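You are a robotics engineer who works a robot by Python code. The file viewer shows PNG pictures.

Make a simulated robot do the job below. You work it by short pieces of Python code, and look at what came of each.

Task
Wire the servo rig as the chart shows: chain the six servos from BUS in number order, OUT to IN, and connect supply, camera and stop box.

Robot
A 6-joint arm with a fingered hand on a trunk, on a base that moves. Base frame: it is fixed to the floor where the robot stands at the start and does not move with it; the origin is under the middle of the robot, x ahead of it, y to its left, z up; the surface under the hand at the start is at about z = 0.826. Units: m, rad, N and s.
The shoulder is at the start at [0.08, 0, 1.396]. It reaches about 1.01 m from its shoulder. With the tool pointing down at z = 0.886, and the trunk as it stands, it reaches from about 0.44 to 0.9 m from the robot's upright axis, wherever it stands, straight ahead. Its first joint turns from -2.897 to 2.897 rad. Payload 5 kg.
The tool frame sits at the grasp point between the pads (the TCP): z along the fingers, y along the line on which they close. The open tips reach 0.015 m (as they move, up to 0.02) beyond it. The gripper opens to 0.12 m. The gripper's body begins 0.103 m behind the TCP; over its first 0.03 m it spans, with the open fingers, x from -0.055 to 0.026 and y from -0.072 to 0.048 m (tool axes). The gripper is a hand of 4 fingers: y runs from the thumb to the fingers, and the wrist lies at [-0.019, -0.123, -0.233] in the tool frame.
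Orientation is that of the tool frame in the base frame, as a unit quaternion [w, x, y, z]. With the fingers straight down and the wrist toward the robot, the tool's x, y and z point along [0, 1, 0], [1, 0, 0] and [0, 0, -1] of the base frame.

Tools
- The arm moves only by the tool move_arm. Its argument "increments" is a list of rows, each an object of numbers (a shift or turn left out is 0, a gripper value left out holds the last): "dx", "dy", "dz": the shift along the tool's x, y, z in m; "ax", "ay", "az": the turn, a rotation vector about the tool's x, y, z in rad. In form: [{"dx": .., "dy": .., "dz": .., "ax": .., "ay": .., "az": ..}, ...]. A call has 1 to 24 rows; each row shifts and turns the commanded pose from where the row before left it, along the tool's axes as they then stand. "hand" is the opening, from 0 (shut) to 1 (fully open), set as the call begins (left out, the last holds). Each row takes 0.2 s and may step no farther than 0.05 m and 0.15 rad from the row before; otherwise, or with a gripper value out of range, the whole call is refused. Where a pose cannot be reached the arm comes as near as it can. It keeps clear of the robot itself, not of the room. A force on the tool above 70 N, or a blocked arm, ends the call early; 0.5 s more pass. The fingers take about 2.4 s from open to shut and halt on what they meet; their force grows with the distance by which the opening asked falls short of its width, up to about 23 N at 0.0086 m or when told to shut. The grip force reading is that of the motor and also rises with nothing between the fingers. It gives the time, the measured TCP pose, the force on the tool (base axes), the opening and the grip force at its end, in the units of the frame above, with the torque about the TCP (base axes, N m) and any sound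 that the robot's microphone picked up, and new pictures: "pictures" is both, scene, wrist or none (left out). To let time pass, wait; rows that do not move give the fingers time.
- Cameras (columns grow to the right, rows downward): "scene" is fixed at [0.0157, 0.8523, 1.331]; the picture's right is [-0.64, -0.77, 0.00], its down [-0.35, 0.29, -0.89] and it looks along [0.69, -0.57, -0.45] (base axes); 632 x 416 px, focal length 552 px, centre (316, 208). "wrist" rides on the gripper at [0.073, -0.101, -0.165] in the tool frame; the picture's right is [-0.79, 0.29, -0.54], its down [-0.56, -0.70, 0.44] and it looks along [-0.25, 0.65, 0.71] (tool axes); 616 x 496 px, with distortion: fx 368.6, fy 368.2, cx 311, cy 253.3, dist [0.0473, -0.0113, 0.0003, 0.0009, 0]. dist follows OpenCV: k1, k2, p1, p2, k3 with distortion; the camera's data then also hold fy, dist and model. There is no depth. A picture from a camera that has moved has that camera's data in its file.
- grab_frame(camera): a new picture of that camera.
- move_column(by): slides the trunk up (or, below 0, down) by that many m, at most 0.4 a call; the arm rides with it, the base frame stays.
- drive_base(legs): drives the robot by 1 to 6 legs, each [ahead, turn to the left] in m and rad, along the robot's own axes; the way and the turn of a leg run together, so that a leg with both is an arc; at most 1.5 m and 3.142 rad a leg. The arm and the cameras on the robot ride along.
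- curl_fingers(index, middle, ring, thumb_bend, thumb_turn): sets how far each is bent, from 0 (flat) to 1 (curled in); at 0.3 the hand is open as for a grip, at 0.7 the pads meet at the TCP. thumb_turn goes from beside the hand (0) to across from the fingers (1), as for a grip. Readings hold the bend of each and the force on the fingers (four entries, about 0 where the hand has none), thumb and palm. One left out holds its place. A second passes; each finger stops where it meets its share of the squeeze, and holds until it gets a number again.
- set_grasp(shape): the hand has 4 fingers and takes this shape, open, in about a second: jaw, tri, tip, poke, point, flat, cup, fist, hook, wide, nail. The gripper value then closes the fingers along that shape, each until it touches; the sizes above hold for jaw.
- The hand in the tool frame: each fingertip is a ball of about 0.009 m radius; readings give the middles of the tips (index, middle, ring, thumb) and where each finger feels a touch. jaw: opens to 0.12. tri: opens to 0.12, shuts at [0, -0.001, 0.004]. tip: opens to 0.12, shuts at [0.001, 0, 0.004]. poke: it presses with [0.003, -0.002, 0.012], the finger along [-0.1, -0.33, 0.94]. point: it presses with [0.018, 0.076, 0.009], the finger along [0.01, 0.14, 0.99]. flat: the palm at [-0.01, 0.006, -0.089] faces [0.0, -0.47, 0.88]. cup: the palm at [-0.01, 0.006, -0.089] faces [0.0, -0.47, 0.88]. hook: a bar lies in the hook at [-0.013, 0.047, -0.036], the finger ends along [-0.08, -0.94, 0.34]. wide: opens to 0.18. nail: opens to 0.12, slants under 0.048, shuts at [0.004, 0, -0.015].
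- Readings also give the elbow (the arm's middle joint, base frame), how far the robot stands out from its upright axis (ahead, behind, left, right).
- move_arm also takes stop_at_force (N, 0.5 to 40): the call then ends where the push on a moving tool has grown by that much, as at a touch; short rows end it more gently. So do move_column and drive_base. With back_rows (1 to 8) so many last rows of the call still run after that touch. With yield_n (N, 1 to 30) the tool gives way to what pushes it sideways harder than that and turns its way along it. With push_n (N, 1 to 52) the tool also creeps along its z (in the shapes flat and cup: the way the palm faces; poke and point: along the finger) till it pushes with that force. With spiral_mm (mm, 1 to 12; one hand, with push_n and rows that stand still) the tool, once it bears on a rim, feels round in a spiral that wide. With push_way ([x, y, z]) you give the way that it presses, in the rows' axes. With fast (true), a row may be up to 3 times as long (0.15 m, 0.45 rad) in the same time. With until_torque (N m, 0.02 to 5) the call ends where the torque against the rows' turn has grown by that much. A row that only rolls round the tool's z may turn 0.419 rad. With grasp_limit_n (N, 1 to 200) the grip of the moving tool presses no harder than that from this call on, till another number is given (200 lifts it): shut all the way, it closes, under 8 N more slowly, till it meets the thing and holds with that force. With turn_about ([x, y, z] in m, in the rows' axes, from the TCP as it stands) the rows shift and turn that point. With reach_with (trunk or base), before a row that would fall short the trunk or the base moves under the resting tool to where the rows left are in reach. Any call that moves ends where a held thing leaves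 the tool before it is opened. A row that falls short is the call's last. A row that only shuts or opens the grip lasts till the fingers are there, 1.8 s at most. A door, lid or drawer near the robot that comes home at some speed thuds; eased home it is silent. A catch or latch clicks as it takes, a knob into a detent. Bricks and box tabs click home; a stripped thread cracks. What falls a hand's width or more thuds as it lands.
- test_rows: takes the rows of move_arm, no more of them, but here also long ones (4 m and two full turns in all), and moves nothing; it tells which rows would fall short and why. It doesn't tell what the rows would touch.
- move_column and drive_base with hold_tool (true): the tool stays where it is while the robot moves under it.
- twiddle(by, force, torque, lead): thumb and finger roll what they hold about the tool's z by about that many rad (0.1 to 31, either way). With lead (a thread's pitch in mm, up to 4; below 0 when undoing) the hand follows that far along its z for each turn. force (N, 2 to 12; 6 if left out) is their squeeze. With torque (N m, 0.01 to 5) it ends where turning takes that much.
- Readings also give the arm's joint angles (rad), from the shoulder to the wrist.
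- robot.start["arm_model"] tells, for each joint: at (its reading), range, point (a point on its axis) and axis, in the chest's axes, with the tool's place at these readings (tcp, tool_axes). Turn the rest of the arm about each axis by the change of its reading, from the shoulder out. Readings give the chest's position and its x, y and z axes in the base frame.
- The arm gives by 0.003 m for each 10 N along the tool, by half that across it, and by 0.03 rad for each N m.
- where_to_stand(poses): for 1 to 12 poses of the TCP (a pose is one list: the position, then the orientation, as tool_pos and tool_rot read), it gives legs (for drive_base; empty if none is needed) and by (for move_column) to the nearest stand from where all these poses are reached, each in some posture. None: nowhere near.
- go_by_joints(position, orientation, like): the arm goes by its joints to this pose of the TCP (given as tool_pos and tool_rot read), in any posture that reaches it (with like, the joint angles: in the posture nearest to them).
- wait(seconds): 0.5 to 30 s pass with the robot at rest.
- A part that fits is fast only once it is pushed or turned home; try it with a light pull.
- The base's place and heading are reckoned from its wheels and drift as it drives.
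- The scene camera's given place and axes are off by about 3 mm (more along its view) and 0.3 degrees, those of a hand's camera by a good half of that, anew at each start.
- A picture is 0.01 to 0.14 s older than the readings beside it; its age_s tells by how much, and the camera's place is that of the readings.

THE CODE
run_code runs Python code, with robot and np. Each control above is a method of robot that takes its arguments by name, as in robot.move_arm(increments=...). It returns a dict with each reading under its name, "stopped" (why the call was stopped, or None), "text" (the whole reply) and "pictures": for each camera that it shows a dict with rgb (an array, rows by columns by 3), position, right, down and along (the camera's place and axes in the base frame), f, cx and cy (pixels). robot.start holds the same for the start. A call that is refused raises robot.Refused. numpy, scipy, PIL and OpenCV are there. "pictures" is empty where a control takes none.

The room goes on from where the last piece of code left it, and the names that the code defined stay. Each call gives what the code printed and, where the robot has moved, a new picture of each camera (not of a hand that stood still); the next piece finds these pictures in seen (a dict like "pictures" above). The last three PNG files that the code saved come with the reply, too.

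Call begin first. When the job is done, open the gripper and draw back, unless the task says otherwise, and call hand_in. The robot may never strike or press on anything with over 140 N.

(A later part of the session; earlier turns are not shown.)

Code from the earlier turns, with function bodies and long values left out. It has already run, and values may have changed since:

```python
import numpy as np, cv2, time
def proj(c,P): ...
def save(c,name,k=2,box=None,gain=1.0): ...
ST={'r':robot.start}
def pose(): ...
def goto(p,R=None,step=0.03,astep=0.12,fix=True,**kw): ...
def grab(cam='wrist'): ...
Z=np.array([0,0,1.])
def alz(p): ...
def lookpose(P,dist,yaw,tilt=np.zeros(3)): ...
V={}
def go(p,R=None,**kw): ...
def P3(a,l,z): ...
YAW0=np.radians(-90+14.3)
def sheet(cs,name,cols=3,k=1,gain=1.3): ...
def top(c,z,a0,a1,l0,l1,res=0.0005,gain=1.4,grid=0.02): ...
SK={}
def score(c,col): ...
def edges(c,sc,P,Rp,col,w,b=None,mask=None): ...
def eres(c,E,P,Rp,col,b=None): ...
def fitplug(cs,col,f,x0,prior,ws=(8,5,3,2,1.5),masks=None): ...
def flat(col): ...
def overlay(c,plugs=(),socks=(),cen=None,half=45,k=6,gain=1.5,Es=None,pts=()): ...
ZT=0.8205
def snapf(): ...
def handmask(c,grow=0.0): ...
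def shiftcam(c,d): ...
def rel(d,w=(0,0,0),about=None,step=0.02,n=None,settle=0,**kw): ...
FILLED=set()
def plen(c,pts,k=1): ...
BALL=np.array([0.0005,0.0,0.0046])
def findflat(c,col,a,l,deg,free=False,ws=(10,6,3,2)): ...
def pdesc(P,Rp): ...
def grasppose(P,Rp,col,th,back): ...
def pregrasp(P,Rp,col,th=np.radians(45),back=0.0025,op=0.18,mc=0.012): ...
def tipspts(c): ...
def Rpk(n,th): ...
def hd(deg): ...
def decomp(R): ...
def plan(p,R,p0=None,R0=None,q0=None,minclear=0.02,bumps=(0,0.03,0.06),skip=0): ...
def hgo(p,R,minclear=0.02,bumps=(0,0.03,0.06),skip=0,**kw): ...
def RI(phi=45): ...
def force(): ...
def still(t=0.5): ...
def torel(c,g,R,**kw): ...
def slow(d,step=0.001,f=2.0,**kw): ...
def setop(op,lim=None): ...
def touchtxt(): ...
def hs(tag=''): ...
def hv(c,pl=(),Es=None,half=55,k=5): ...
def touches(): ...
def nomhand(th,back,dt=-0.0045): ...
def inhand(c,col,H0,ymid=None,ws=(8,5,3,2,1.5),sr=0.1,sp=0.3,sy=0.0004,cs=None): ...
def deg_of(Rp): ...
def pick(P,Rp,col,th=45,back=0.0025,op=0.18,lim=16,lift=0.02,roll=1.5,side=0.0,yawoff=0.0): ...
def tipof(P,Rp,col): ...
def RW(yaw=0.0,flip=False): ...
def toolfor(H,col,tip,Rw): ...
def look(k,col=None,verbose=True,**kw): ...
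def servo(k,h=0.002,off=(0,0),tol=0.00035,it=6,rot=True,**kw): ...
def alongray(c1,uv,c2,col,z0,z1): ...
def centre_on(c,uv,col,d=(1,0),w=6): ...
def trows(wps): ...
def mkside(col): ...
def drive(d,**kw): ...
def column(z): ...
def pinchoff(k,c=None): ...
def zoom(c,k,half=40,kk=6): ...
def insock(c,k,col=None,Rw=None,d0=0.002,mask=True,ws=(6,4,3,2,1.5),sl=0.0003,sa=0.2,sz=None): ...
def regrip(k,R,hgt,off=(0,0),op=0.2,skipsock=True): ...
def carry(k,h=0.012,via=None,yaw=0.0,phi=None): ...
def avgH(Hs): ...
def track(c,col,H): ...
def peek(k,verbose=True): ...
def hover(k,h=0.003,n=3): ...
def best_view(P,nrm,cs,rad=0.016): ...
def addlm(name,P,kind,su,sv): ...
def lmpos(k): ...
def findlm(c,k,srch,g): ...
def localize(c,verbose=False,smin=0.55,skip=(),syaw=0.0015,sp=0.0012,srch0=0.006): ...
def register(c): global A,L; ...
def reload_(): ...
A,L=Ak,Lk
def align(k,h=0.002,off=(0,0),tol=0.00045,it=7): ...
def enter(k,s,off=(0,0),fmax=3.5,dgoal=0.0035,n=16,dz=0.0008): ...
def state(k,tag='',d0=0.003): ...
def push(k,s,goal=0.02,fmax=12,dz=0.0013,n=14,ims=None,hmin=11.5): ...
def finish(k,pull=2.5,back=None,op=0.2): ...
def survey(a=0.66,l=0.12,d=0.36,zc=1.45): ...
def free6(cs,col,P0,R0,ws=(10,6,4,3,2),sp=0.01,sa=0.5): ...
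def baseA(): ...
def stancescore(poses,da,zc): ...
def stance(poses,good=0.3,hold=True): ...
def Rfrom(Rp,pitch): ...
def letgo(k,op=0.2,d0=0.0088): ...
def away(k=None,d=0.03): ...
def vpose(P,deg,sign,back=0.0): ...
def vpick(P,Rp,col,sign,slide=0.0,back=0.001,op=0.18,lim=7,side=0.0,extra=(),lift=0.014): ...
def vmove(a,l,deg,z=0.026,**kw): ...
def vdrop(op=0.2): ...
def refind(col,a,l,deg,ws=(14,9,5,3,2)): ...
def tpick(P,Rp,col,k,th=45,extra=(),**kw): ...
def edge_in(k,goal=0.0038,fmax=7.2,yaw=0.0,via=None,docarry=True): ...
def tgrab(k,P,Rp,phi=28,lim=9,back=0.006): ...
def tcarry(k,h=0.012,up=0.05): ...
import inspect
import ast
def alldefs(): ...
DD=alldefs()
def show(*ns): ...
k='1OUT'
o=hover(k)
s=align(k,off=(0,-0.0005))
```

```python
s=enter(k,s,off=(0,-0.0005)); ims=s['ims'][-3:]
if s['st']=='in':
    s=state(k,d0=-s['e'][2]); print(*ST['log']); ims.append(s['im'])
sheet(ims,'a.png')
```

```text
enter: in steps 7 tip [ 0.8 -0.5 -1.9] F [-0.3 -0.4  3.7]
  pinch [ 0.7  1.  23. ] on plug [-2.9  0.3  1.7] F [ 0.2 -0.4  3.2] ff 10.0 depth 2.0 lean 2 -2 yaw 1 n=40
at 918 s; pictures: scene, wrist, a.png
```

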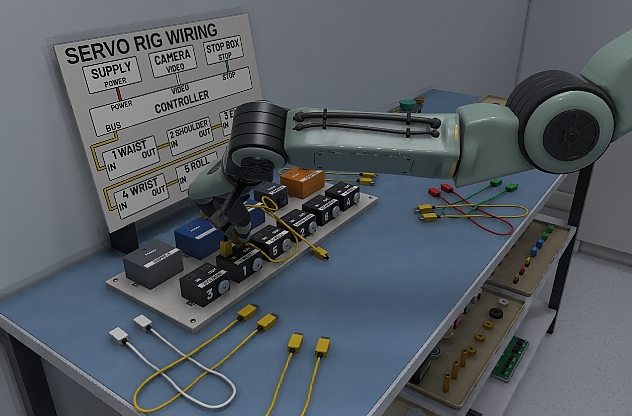

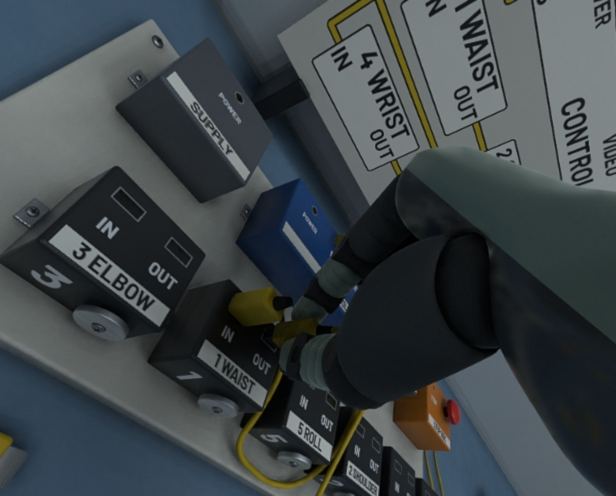

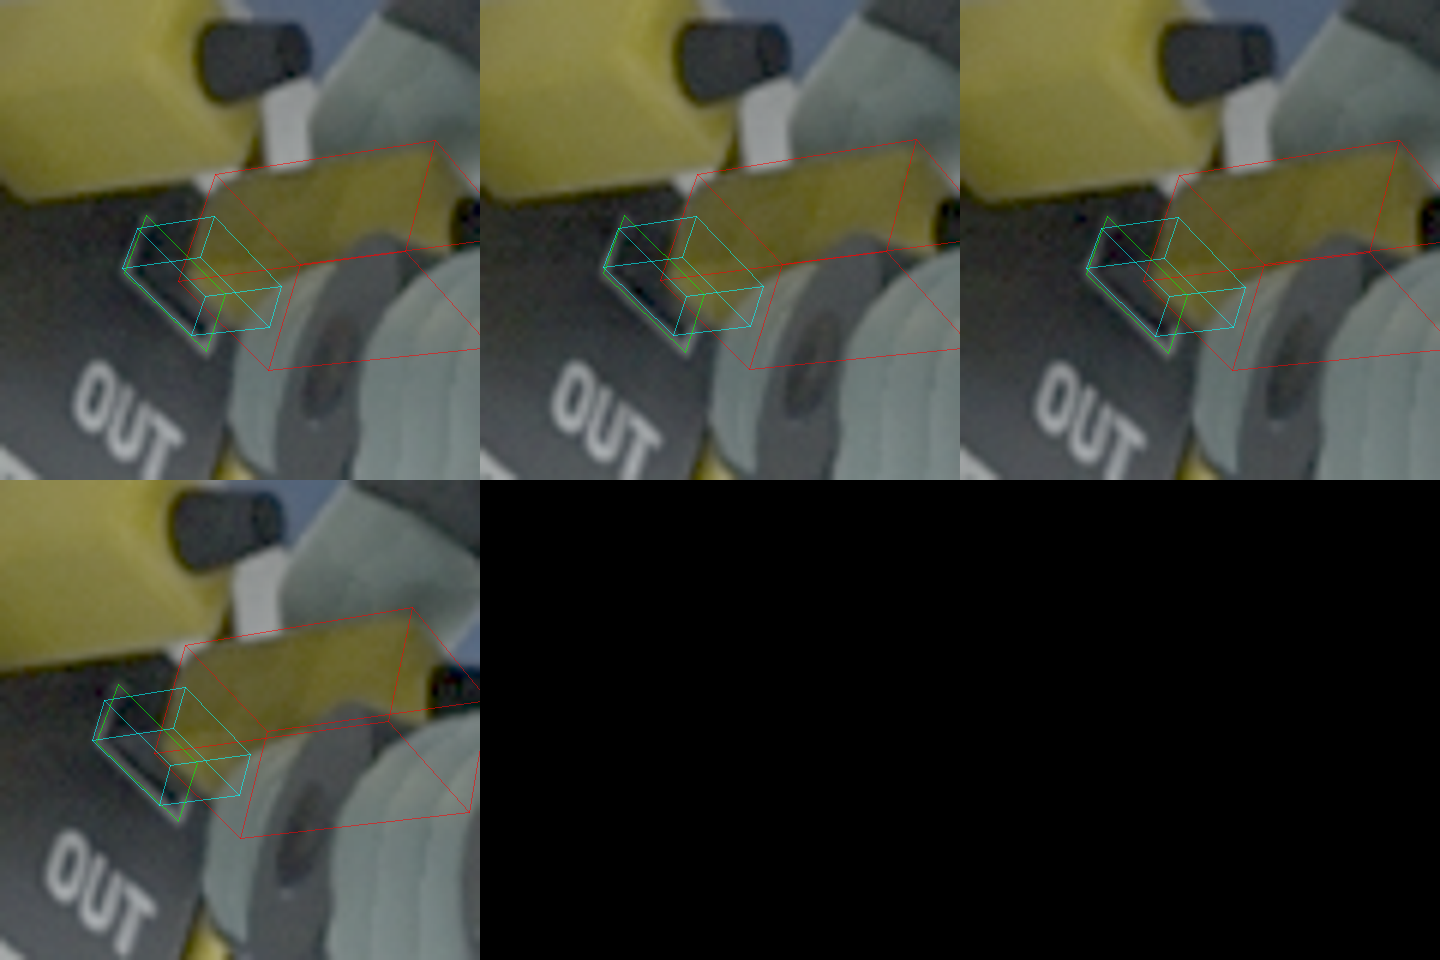

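```python
setop(0,12); s=state(k,d0=0.002); print(*ST['log']); s=push(k,s,n=12,dz=0.0011); sheet(s['ims'][-6:],'a.png')
```

```text
pinch [ 1.1  0.9 22.9] on plug [-2.1  0.1  0.3] F [ 1.  -0.6  3.3] ff 13.0 depth 1.2 lean 3 1 yaw 2 n=37
no snap [(1.9, 3.3), (2.8, 4.4), (2.4, 5.4), (3.6, 5.3), (2.6, 6.0), (4.3, 7.7), (4.1, 8.1), (4.6, 9.2), (4.5, 10.7), (5.9, 10.3), (5.5, 10.8), (6.2, 12.4)]   pinch [ 0.9 -0.3 15.8] on plug [ 0.2 -1.3 -0.5] F [-1.1  2.6 12.4] ff 13.4 depth 6.2 lean -2 2 yaw 3 n=25
at 940 s; pictures: scene, wrist, a.png
```

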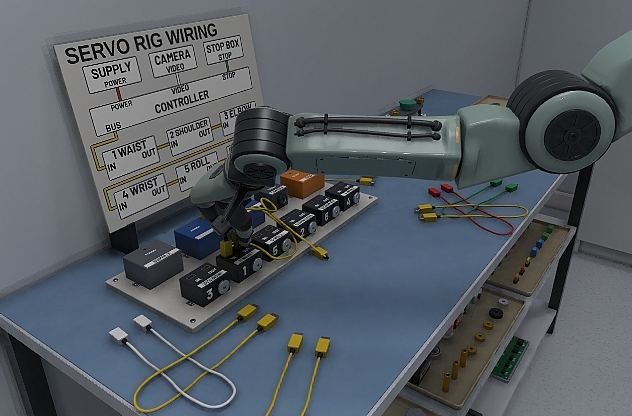

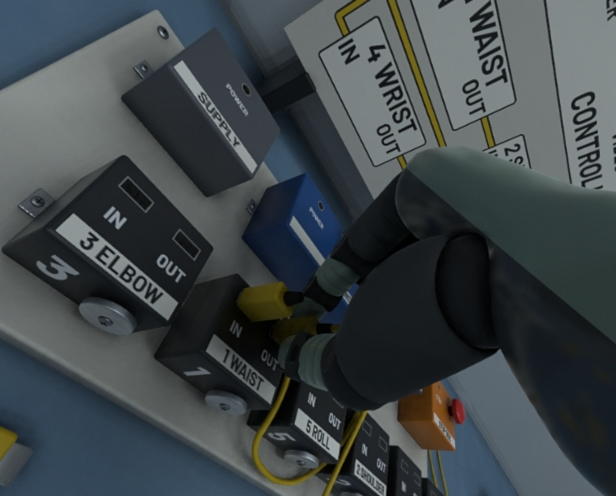

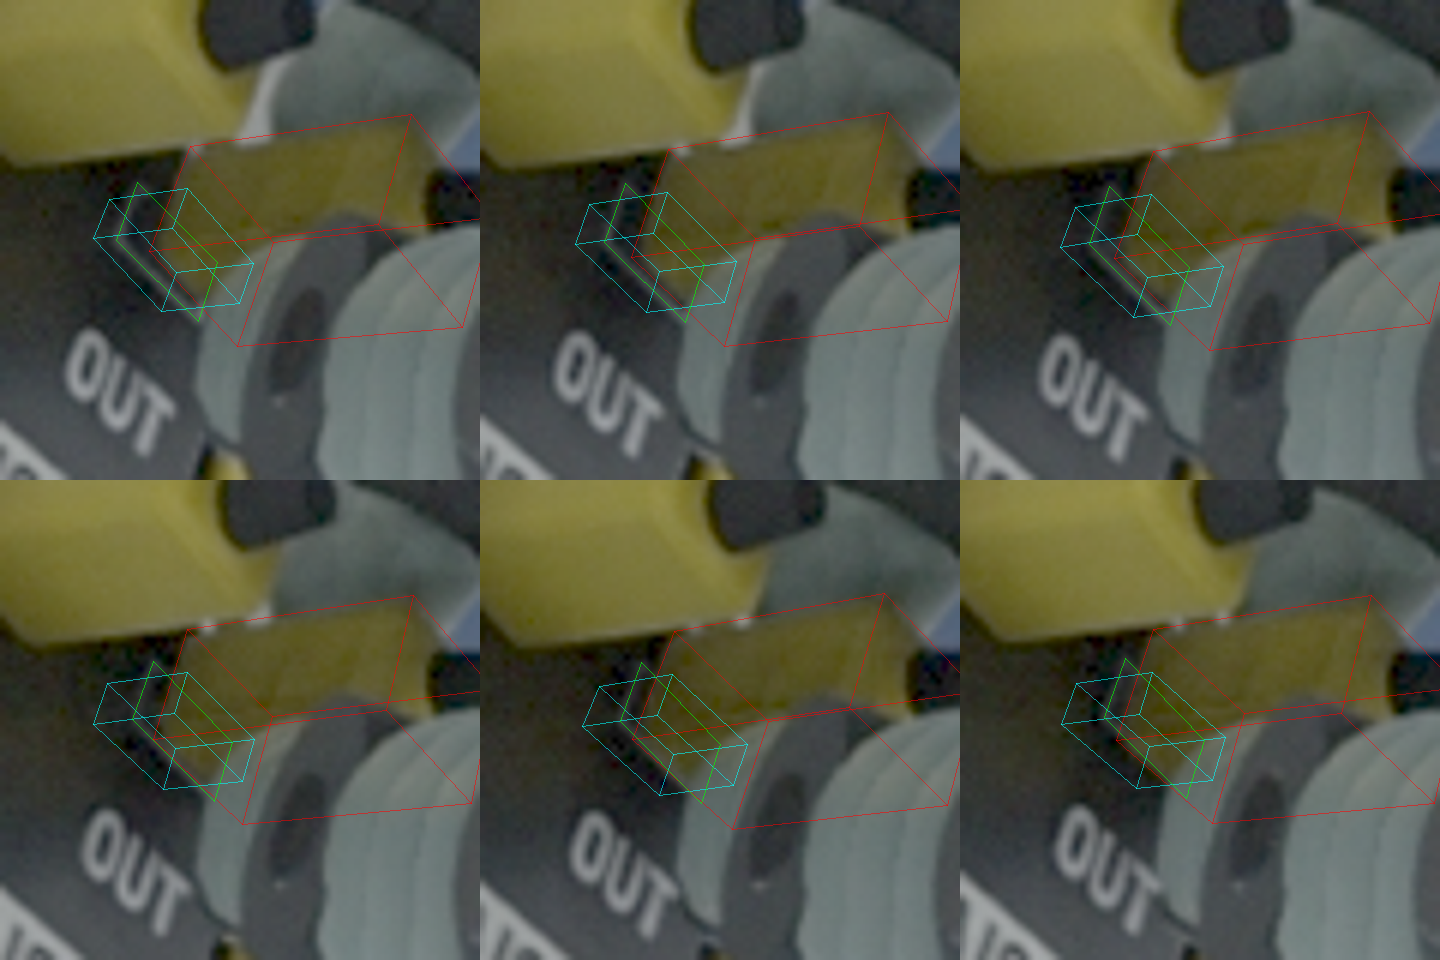

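```python
print(ST['r']['text'][:1500]); 
s=push(k,s,n=4,dz=0.0010,fmax=14.5); sheet(s['ims'][-4:],'a.png')
```

```text
time: 939.8
tool_pos: [0.6813, 0.4591, 0.8874]
tool_rot: [0.188, 0.61, 0.763, -0.105]
contact_force: [-2.5, 2.4, 13.4]
mean force: [-1.78, 2.08, 13.14]
moment: [0.01, -0.01, -0.03]
gripper_width: 0.0054
gripper_force: 12.0
shape: tip
bend: [0.67, 1.0, 1.0, 0.67, 1.0]
finger forces: [13.4, 0.0, 0.0, 0.1, 14.8, 0.1]
fingertips: [[0.003, 0.0108, 0.0049], [-0.0106, -0.0032, -0.0693], [-0.0329, -0.0056, -0.0786], [0.0, -0.0138, 0.0032]]
touch: [[0.0028, 0.0051, 0.0044], -, -, [0.0011, -0.0062, 0.0035]]
joint angles: [-0.546, 0.822, 0.0, 0.759, -0.744, -1.211, 0.581]
elbow: [0.3001, 0.2588, 1.1308]
joints allow a turn about the tool's z of: [0.349, -1.222]
trunk travel left (down, up): [-0.66, 0.18]
robot x, y, heading: [-0.0017, -0.0028, 0.274]
stands out: [0.829, 0.296, 0.427, 0.338]
chest position: [-0.0035, -0.0016, 1.3817]
chest axes: [[0.964, 0.2658, 0.0016], [-0.2658, 0.964, 0.0001], [-0.0015, -0.0005, 1.0]]
  >> heard: snap
snap [(6.7, 12.4), (6.5, 14.0), (8.0, 12.1), (8.4, 13.7)]   pinch [ 1.4 -0.1 13.3] on plug [ 0.3 -1.5 -0.8] F [-1.4  3.  13.7] ff 13.2 depth 8.4 lean -3 2 yaw 1 n=21
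at 947 s; pictures: scene, wrist, a.png
```

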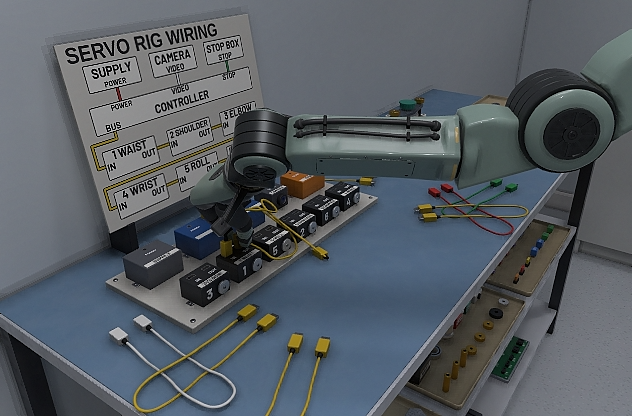

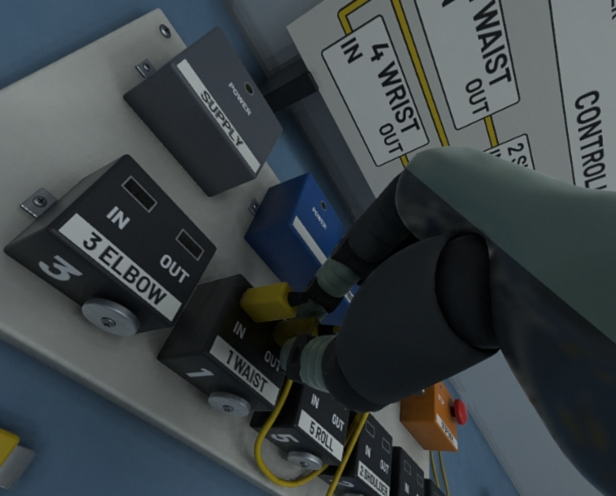

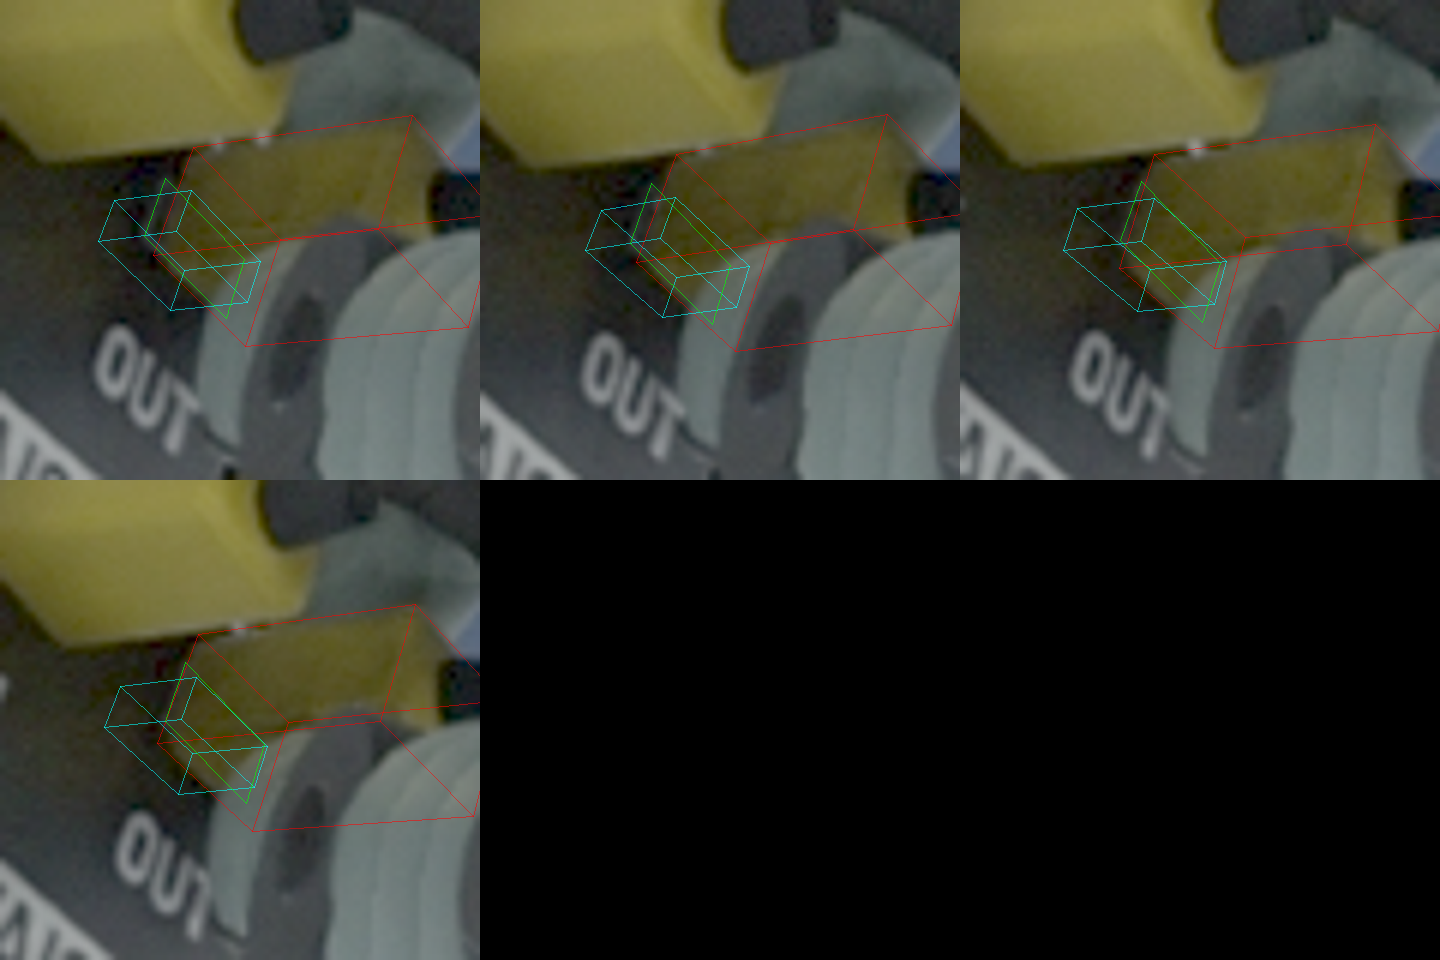

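```python
rel(P3(0,0.0005,-0.001),n=3,settle=1); s=state(k,d0=0.0085); print(*ST['log'])
im,info=letgo(k,op=0.17); ims=[s['im'],im]
away(k); still(); c,li=localize(snapf(),skip=(k,)); P,Rp,info=insock(c,k,d0=0.0088,sa=0.1); print(info['txt']); ims.append(overlay(c,[(P,Rp,'Ys')],[k],half=60,k=4,gain=2))
sheet(ims,'a.png'); print(ST['heard'])
```

```text
pinch [ 1.5 -0.1 12.8] on plug [ 1.4 -1.4 -1.3] F [-2.   3.6 15.6] ff 13.0 depth 7.7 lean -2 3 yaw 7 n=24
released: depth 7.6 off [0.1 0.1] top leans (A,L) -1.0 7.4 yaw 0.1 sd [1.5 1.  2.1] n=25 med 0.06 F [-0.4  0.3  0.4]
depth 8.5 off [0.3 0.1] top leans (A,L) -0.0 6.9 yaw 2.9 sd [0.9 0.6 1.1] n=42 med 0.11
[]
at 961 s; pictures: scene, wrist, a.png
```

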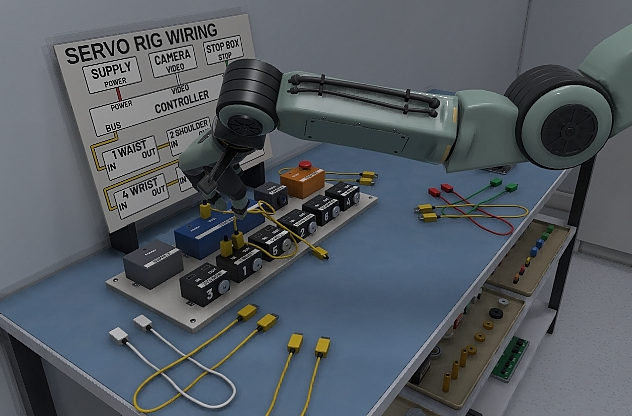

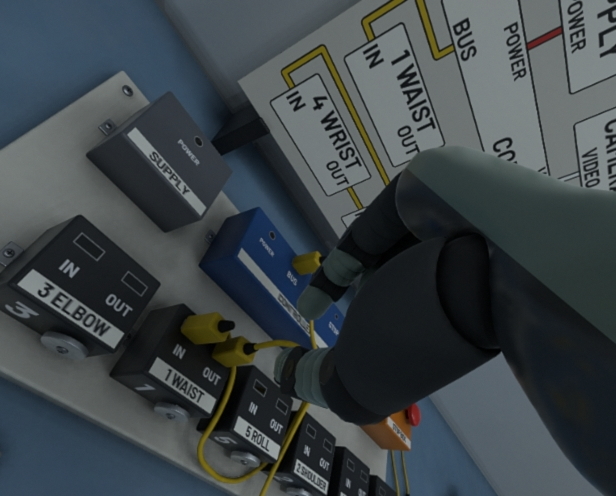

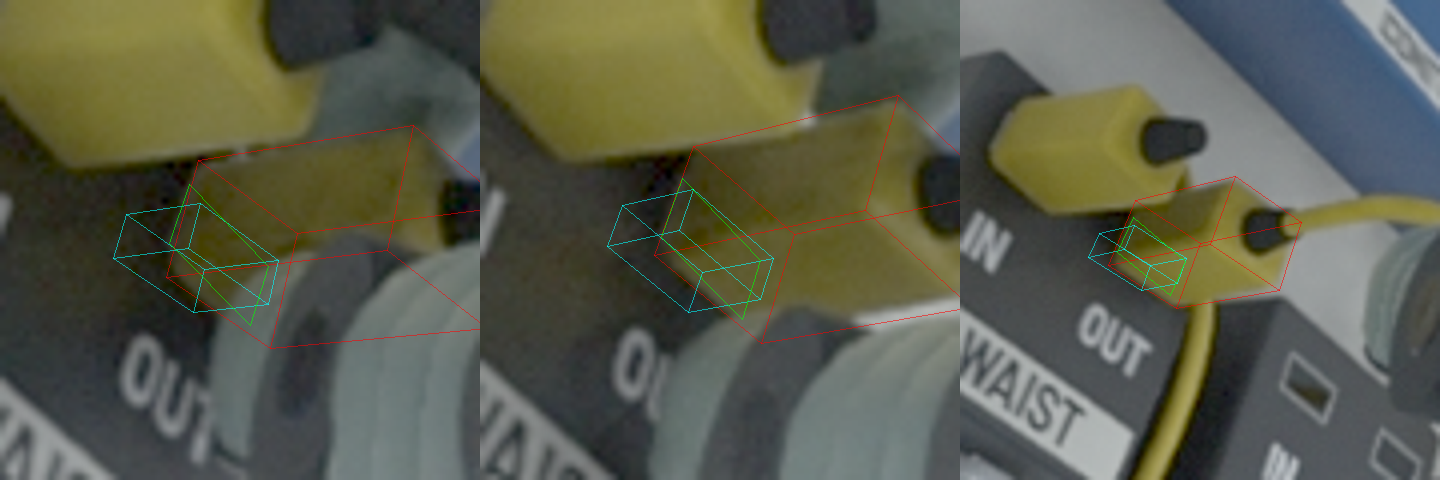

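```python
show('survey','viewpose','stance','stancescore','hgo')
```

```text
# lib20
# lib4
# lib21
# lib21
# lib10
    t=trows(wps)
    if 'would fall short' in t: raise RuntimeError(t['would fall short'][:330])
    r=runpath(wps,**kw); e,a=perr(p,R)
    if np.linalg.norm(e)>0.006 or np.linalg.norm(a)>0.03: print('hgo err',e,a)
    return r
(c, z, a0, a1, l0, l1, res=0.0005, gain=1.4, grid=0.02)
at 961 s; pictures: none, as the robot has not moved
```

```python
rel(0.04*Z,step=0.015)
c=survey(0.72,0.20,0.30)
ST['centred']=False
ims=[]
for kk in ('1IN','1OUT','BUS'):
    P,Rp,info=insock(c,kk,col='Y',Rw=RW(),d0=0.0088,sa=0.1); print(kk,info['txt']); ims.append(overlay(c,[(P,Rp,'Y')],[kk],half=40,k=5,gain=1.8))
sheet(ims,'a.png')
save(top(c,ZT+0.006,0.55,0.95,-0.05,0.45,res=0.0005),'b.png')
```

```text
chest z 1.4476 [-0.564, 0.845, 0.0, 0.813, -0.728, -1.286, 0.538]
loc [-0.6  1.  -0.1] rot [0.2 1.3 0.2] sd [0.08 0.08 0.16] n 27 med err 0.08 max 0.32
1IN depth 9.6 off [ 0.1 -0. ] top leans (A,L) 0.5 -1.3 yaw -2.3 sd [0.7 0.5 1. ] n=46 med 0.05
1OUT depth 6.9 off [-0.3  0. ] top leans (A,L) 1.0 9.8 yaw 1.6 sd [1.  0.6 1.1] n=37 med 0.15
BUS depth 8.4 off [ 0.  -0.1] top leans (A,L) -0.0 -1.5 yaw 0.8 sd [1.4 5.5 1.3] n=27 med 0.03
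Traceback (most recent call last):
  File "code104", line 8, in <module>
    save(top(c,ZT+0.006,0.55,0.95,-0.05,0.45,res=0.0005),'b.png')
    ~~~~^^^^^^^^^^^^^^^^^^^^^^^^^^^^^^^^^^^^^^^^^^^^^^^^^^^^^^^^^
TypeError: a bytes-like object is required, not 'Image'
at 968 s; pictures: scene, wrist, a.png
```

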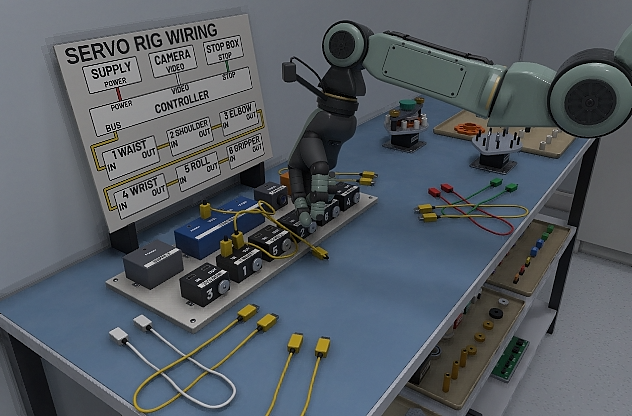

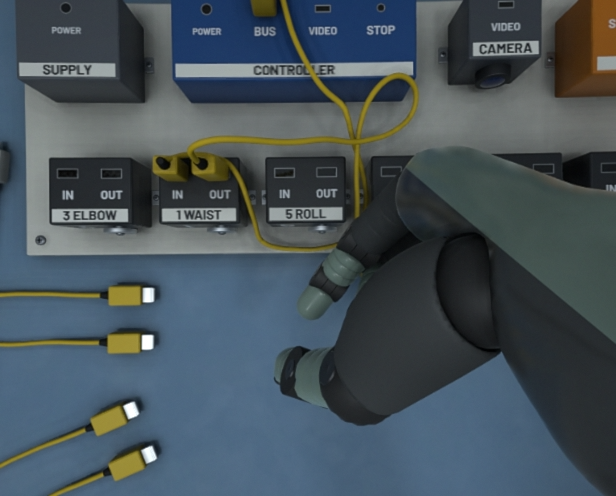

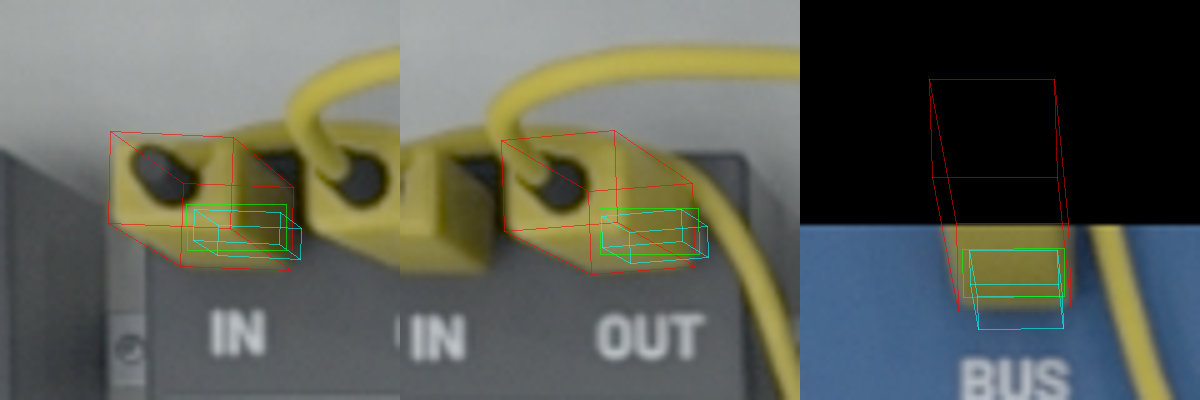

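```python
from PIL import Image
sc=seen['scene']; 
def crop(c,P,half=30,k=10,gain=1.6):
    u=proj(c,P); im=Image.fromarray(np.clip(c['rgb'].astype(float)*gain,0,255).astype(np.uint8))
    return im.crop((int(u[0]-half),int(u[1]-half),int(u[0]+half),int(u[1]+half))).resize((2*half*k,2*half*k),Image.BICUBIC)
a=crop(sc,SK['1OUT'][1]+0.01*Z+0.012*L,28,12); b=crop(c,SK['1OUT'][1]+0.01*Z,56,6)
im=Image.new('RGB',(1344,672)); im.paste(a,(0,0)); im.paste(b,(672,0)); im.save('a.png')
top(c,ZT+0.006,0.55,0.95,-0.05,0.45,res=0.0005).save('b.png')
print(pose()[0]@A,pose()[0]@L,pose()[0][2])
```

```text
0.6757604472735698 0.20299378783752234 0.9291
at 968 s; pictures: a.png, b.png
```

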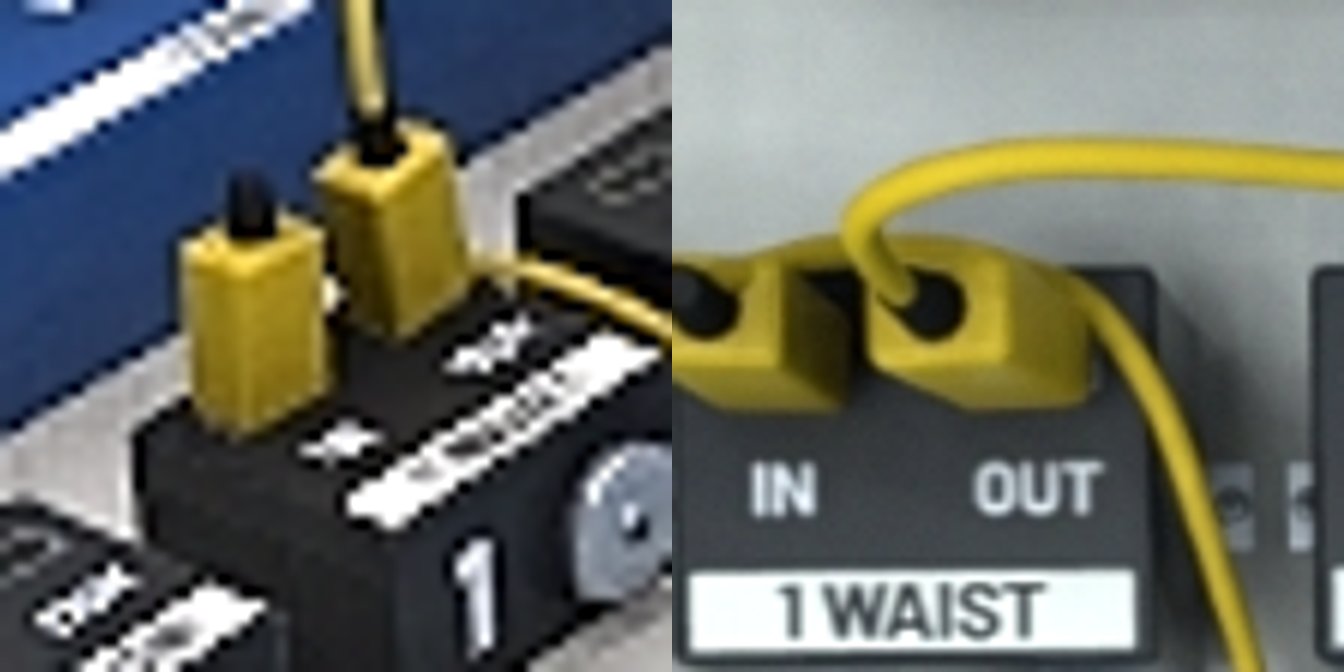

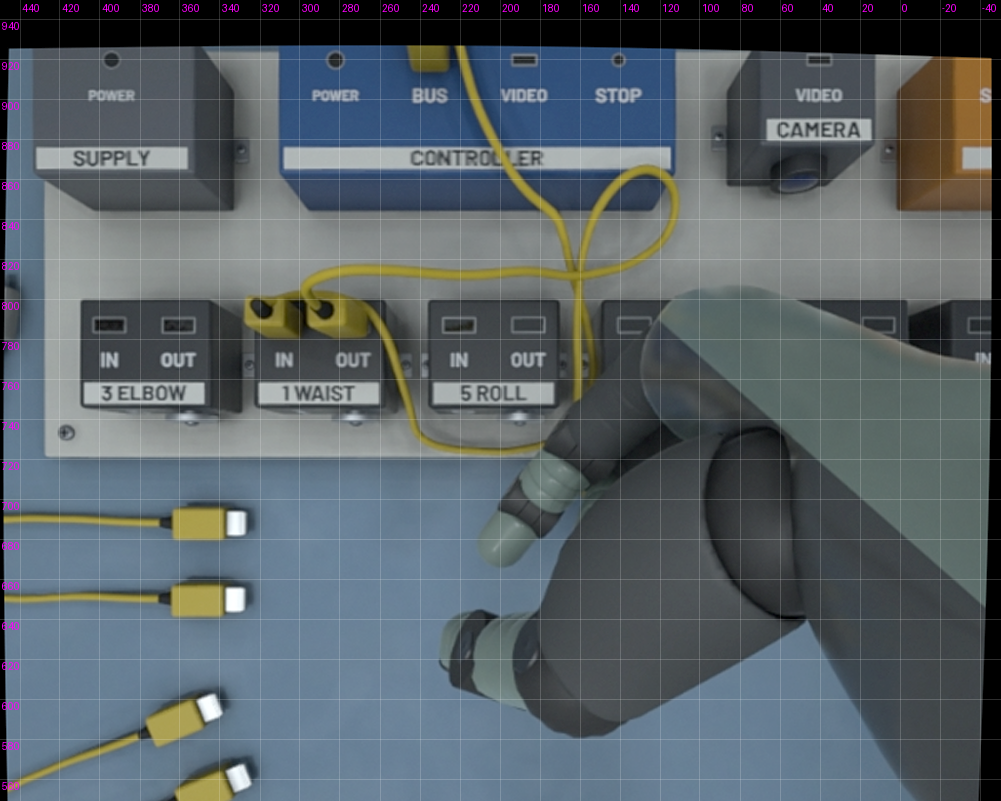

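```python
show('decomp','plan','clear','solve','Rpk')
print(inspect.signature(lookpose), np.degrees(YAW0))
cw=seen['wrist']; print(alz(np.array(cw['position'])))
```

```text
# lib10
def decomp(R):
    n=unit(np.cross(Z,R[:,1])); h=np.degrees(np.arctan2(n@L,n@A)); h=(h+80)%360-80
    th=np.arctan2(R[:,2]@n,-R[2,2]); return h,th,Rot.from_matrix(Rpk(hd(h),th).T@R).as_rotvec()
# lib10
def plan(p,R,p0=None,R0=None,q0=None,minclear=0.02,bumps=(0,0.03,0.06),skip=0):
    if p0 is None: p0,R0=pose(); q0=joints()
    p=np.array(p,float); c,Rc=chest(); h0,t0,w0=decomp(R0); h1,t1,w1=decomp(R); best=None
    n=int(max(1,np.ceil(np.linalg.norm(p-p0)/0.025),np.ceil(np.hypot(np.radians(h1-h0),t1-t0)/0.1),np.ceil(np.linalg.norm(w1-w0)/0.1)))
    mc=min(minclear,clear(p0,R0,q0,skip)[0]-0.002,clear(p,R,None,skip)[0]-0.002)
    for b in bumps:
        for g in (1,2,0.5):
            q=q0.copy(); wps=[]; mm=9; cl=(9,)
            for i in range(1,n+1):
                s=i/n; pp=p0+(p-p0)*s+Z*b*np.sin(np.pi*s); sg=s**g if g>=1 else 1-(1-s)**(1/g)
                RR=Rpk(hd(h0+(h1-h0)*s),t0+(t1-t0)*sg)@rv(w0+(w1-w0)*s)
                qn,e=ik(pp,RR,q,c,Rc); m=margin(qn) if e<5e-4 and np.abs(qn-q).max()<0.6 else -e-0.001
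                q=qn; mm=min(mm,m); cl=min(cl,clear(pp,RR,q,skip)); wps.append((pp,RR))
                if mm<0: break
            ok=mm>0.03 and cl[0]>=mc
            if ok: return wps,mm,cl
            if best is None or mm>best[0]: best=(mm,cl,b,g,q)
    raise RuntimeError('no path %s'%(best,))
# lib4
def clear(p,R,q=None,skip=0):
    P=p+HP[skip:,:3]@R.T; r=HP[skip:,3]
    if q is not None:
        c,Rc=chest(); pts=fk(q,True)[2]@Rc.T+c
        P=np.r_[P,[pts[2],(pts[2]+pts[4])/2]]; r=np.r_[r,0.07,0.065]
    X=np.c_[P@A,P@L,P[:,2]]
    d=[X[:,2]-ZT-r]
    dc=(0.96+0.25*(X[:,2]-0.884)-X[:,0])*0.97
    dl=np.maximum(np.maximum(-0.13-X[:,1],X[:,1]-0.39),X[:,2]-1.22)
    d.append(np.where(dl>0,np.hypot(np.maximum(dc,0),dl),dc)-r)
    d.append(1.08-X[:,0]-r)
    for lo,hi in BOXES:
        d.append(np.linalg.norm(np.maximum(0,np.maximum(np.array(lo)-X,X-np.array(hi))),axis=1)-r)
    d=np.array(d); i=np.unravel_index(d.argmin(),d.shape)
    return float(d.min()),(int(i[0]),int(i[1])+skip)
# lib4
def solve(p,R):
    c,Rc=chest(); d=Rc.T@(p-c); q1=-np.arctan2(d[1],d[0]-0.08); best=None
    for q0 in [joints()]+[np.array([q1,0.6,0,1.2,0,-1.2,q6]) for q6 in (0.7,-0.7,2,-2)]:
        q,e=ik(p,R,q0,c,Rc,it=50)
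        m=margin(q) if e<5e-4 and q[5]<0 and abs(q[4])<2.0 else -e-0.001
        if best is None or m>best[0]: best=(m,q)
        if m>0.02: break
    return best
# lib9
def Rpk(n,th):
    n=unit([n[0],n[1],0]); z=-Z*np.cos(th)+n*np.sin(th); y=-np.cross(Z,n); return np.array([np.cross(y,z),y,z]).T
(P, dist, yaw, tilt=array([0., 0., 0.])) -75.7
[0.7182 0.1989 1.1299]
at 968 s; pictures: none, as the robot has not moved
```

```python
from PIL import ImageDraw
c=V['mid']; a=alz(SK['1OUT'][1]); print(a)
a0,a1,l0,l1=a[0]-0.03,a[0]+0.03,a[1]-0.03,a[1]+0.05; res=0.0001
cl,li=localize(c)
im=top(cl,a[2]+0.0018,a0,a1,l0,l1,res=res,gain=1.6,grid=0.01); d=ImageDraw.Draw(im)
def uv(A_,L_): return ((l1-L_)/res,(a1-A_)/res)
d.rectangle([uv(a[0]+0.0059,a[1]+0.0077),uv(a[0]-0.0059,a[1]-0.0077)],outline=(255,0,0))
d.rectangle([uv(a[0]+0.0059,a[1]+0.0377),uv(a[0]-0.0059,a[1]+0.0223)],outline=(255,0,0))
im.save('a.png')
```

```text
[0.7784 0.2639 0.8662]
at 968 s; pictures: a.png
```

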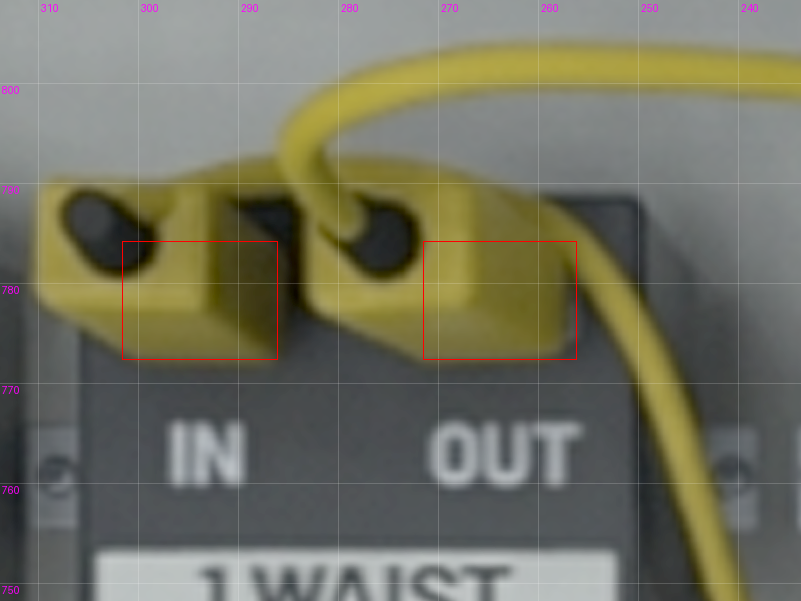

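```python
lib23='''
def tolook(k,k2,phi=28,d0=0.004):
    R=RT(phi); p=SK[k][1]+0.024*Z-R@BALL; pre=p-0.035*R[:,2]+0.012*Z
    if pose()[0][2]<0.95: go(pose()[0]+Z*(0.95-pose()[0][2]))
    stance([(p,R),(pre+0.03*Z,R),(SK[k2][1]+0.02*Z,R),(SK[k2][1]+0.08*Z,R),pose()],good=0.2)
    hgo(pre+0.035*Z,R); setop(0.17); still(); register(snapf()); p=SK[k][1]+0.024*Z-R@BALL; pre=p-0.035*R[:,2]+0.012*Z
    goto(pre,R); still(); c,li=localize(snapf(),skip=(k,)); ST['Rw']=RW(np.radians(-90)); ST['col']='Ys'
    P,Rp,info=insock(c,k,d0=d0,sa=0.1); print(info['txt'],li['n'])
    return P,Rp,info,overlay(c,[(P,Rp,'Ys')],[k],cen=(280,340),half=80,k=4,gain=1.8)
def crop(c,P,half=30,k=10,gain=1.6):
    u=proj(c,P); im=Image.fromarray(np.clip(c['rgb'].astype(float)*gain,0,255).astype(np.uint8))
    return im.crop((int(u[0]-half),int(u[1]-half),int(u[0]+half),int(u[1]+half))).resize((2*half*k,2*half*k),Image.BICUBIC)
'''
exec(lib23)
go(pose()[0]+0.05*Z)
ST['centred']=True
P,Rp,info,im=tolook('1OUT','1OUT',d0=0.008); im.save('a.png')
```

```text
stance: now -0.01 -> 0.29  drive 0.112 chest 1.54
base [0.1051, 0.0283, 0.274]
chest z 1.5373 [-0.183, 0.316, 0.0, 1.534, 0.246, -1.724, 0.86]
loc [ 1.  -2.8 -0.3] rot [-0.7  0.8 -2.4] sd [0.1  0.07 0.12] n 33 med err 0.09 max 0.38
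goto err [ 0.0017  0.0038 -0.    ] [-0.0018 -0.0004  0.005 ] time: 977.9
depth 8.4 off [0.2 0.1] top leans (A,L) -0.5 6.8 yaw 2.4 sd [1.  0.6 1. ] n=43 med 0.08 31
at 978 s; pictures: scene, wrist, a.png
```

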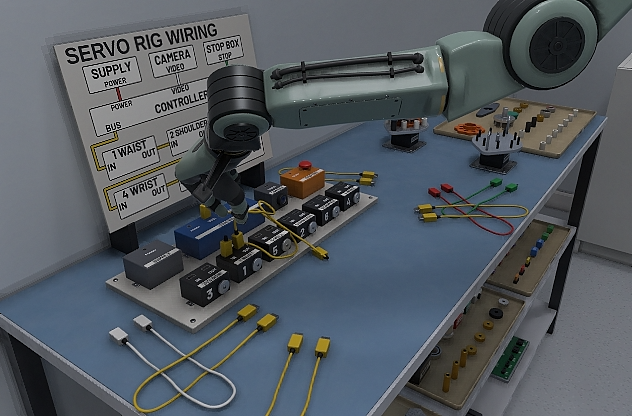

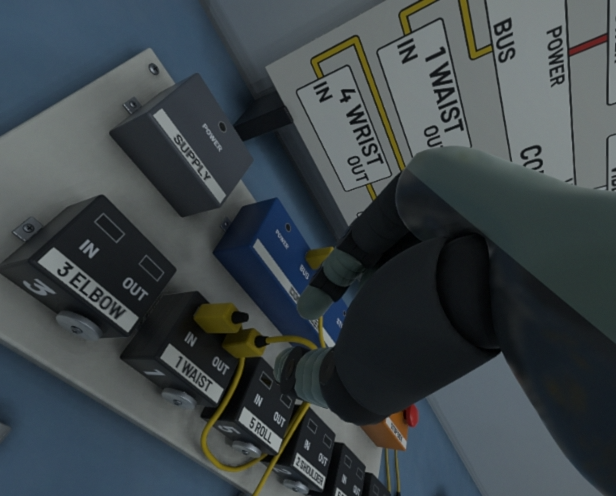

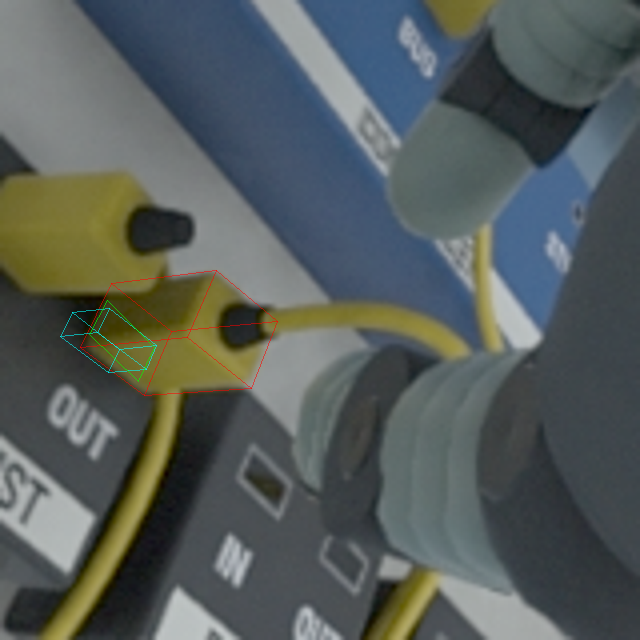

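```python
k='1OUT'
im=tgrab(k,P,Rp,back=0.0055); print(ST['heard']); FILLED.discard(k)
o=look(k); sheet([im,o['im']],'a.png')
```

```text
regrip off [ 0.1 -0.3 -0.7] 25
  >> heard: pop
out z 0.9015 F [ 0.2 -0.  -0.2] ff [7.6, 0.0, 0.1, 7.6] w 0.0088 tips [0.0018, 0.0111, 0.0057] [0.0003, -0.015, 0.0038] ['touch: [[0.0014, 0.0054, 0.0051], -, -, [-0.0001, -0.007, 0.0029]]']
in hand: centre [ 2.7 -1.1 10.4] pitch 68.3 w [-0.051 -0.999  0.004] pinch at(n,w,t) [-6.6  0.   0.8] n=43 med 0.22 inl 1.00
['heard: pop']
1OUT tip-socket (A,L,Z) [-2.1  -1.07  2.63] tilt [-6.7  0.8  1.8] | socks 28 sd [0.05 0.04 0.07] | in hand: centre [ 2.7 -1.1 10.5] pitch 68.5 w [-0.036 -0.999  0.002] pinch at(n,w,t) [-6.6  0.   0.8] n=43 med 0.21 inl 1.00
at 989 s; pictures: scene, wrist, a.png
```

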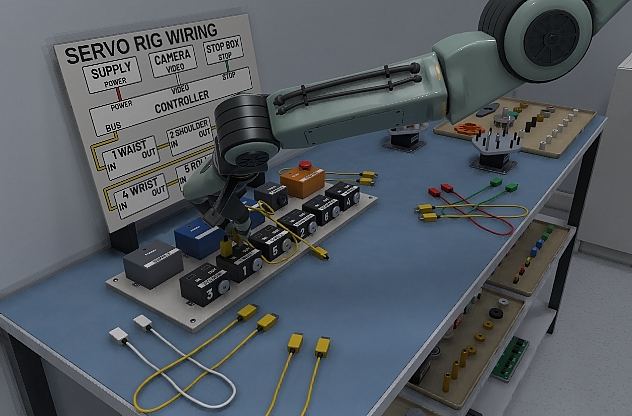

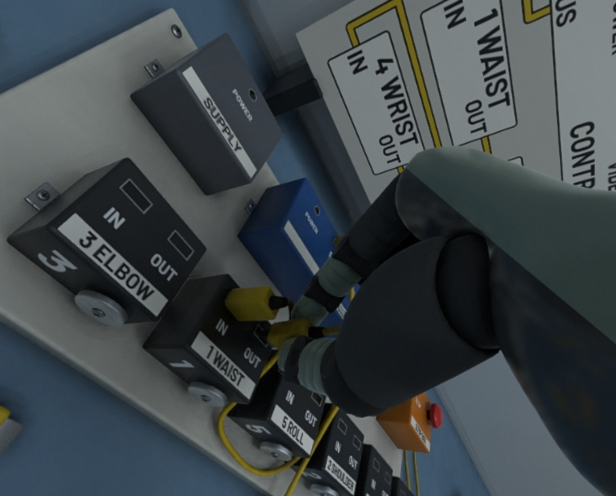

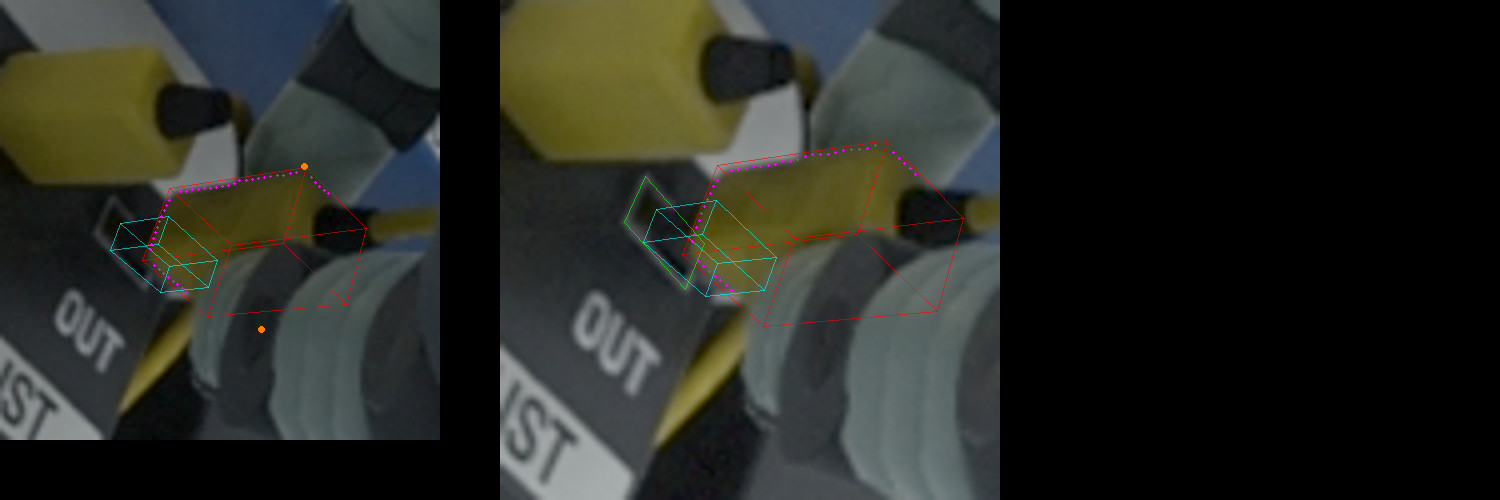

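```python
tipw=tipof(o['P'],o['Rp'],'Ys')
rel(np.zeros(3)+0.004*Z,-o['w'],about=pose()[0]+(tipw-o['c']['tool'][0]),step=0.004)
rel(0.028*Z,step=0.005); rel(-0.02*L,step=0.005); still()
c,li=localize(snapf()); s2=grab('scene') if True else None
a=crop(s2,SK['1OUT'][1]+0.01*Z,28,12); b=crop(c,SK['1OUT'][1]+0.0*Z,84,4)
im=Image.new('RGB',(1344,672)); im.paste(a,(0,0)); im.paste(b,(672,0)); im.save('a.png')
a=alz(SK['1OUT'][1]); top(c,a[2]+0.0018,a[0]-0.05,a[0]+0.04,a[1]-0.05,a[1]+0.05,res=0.000125,gain=1.8,grid=0.01).save('b.png')
C1=c
```

```text
at 993 s; pictures: scene, wrist, a.png, b.png
```

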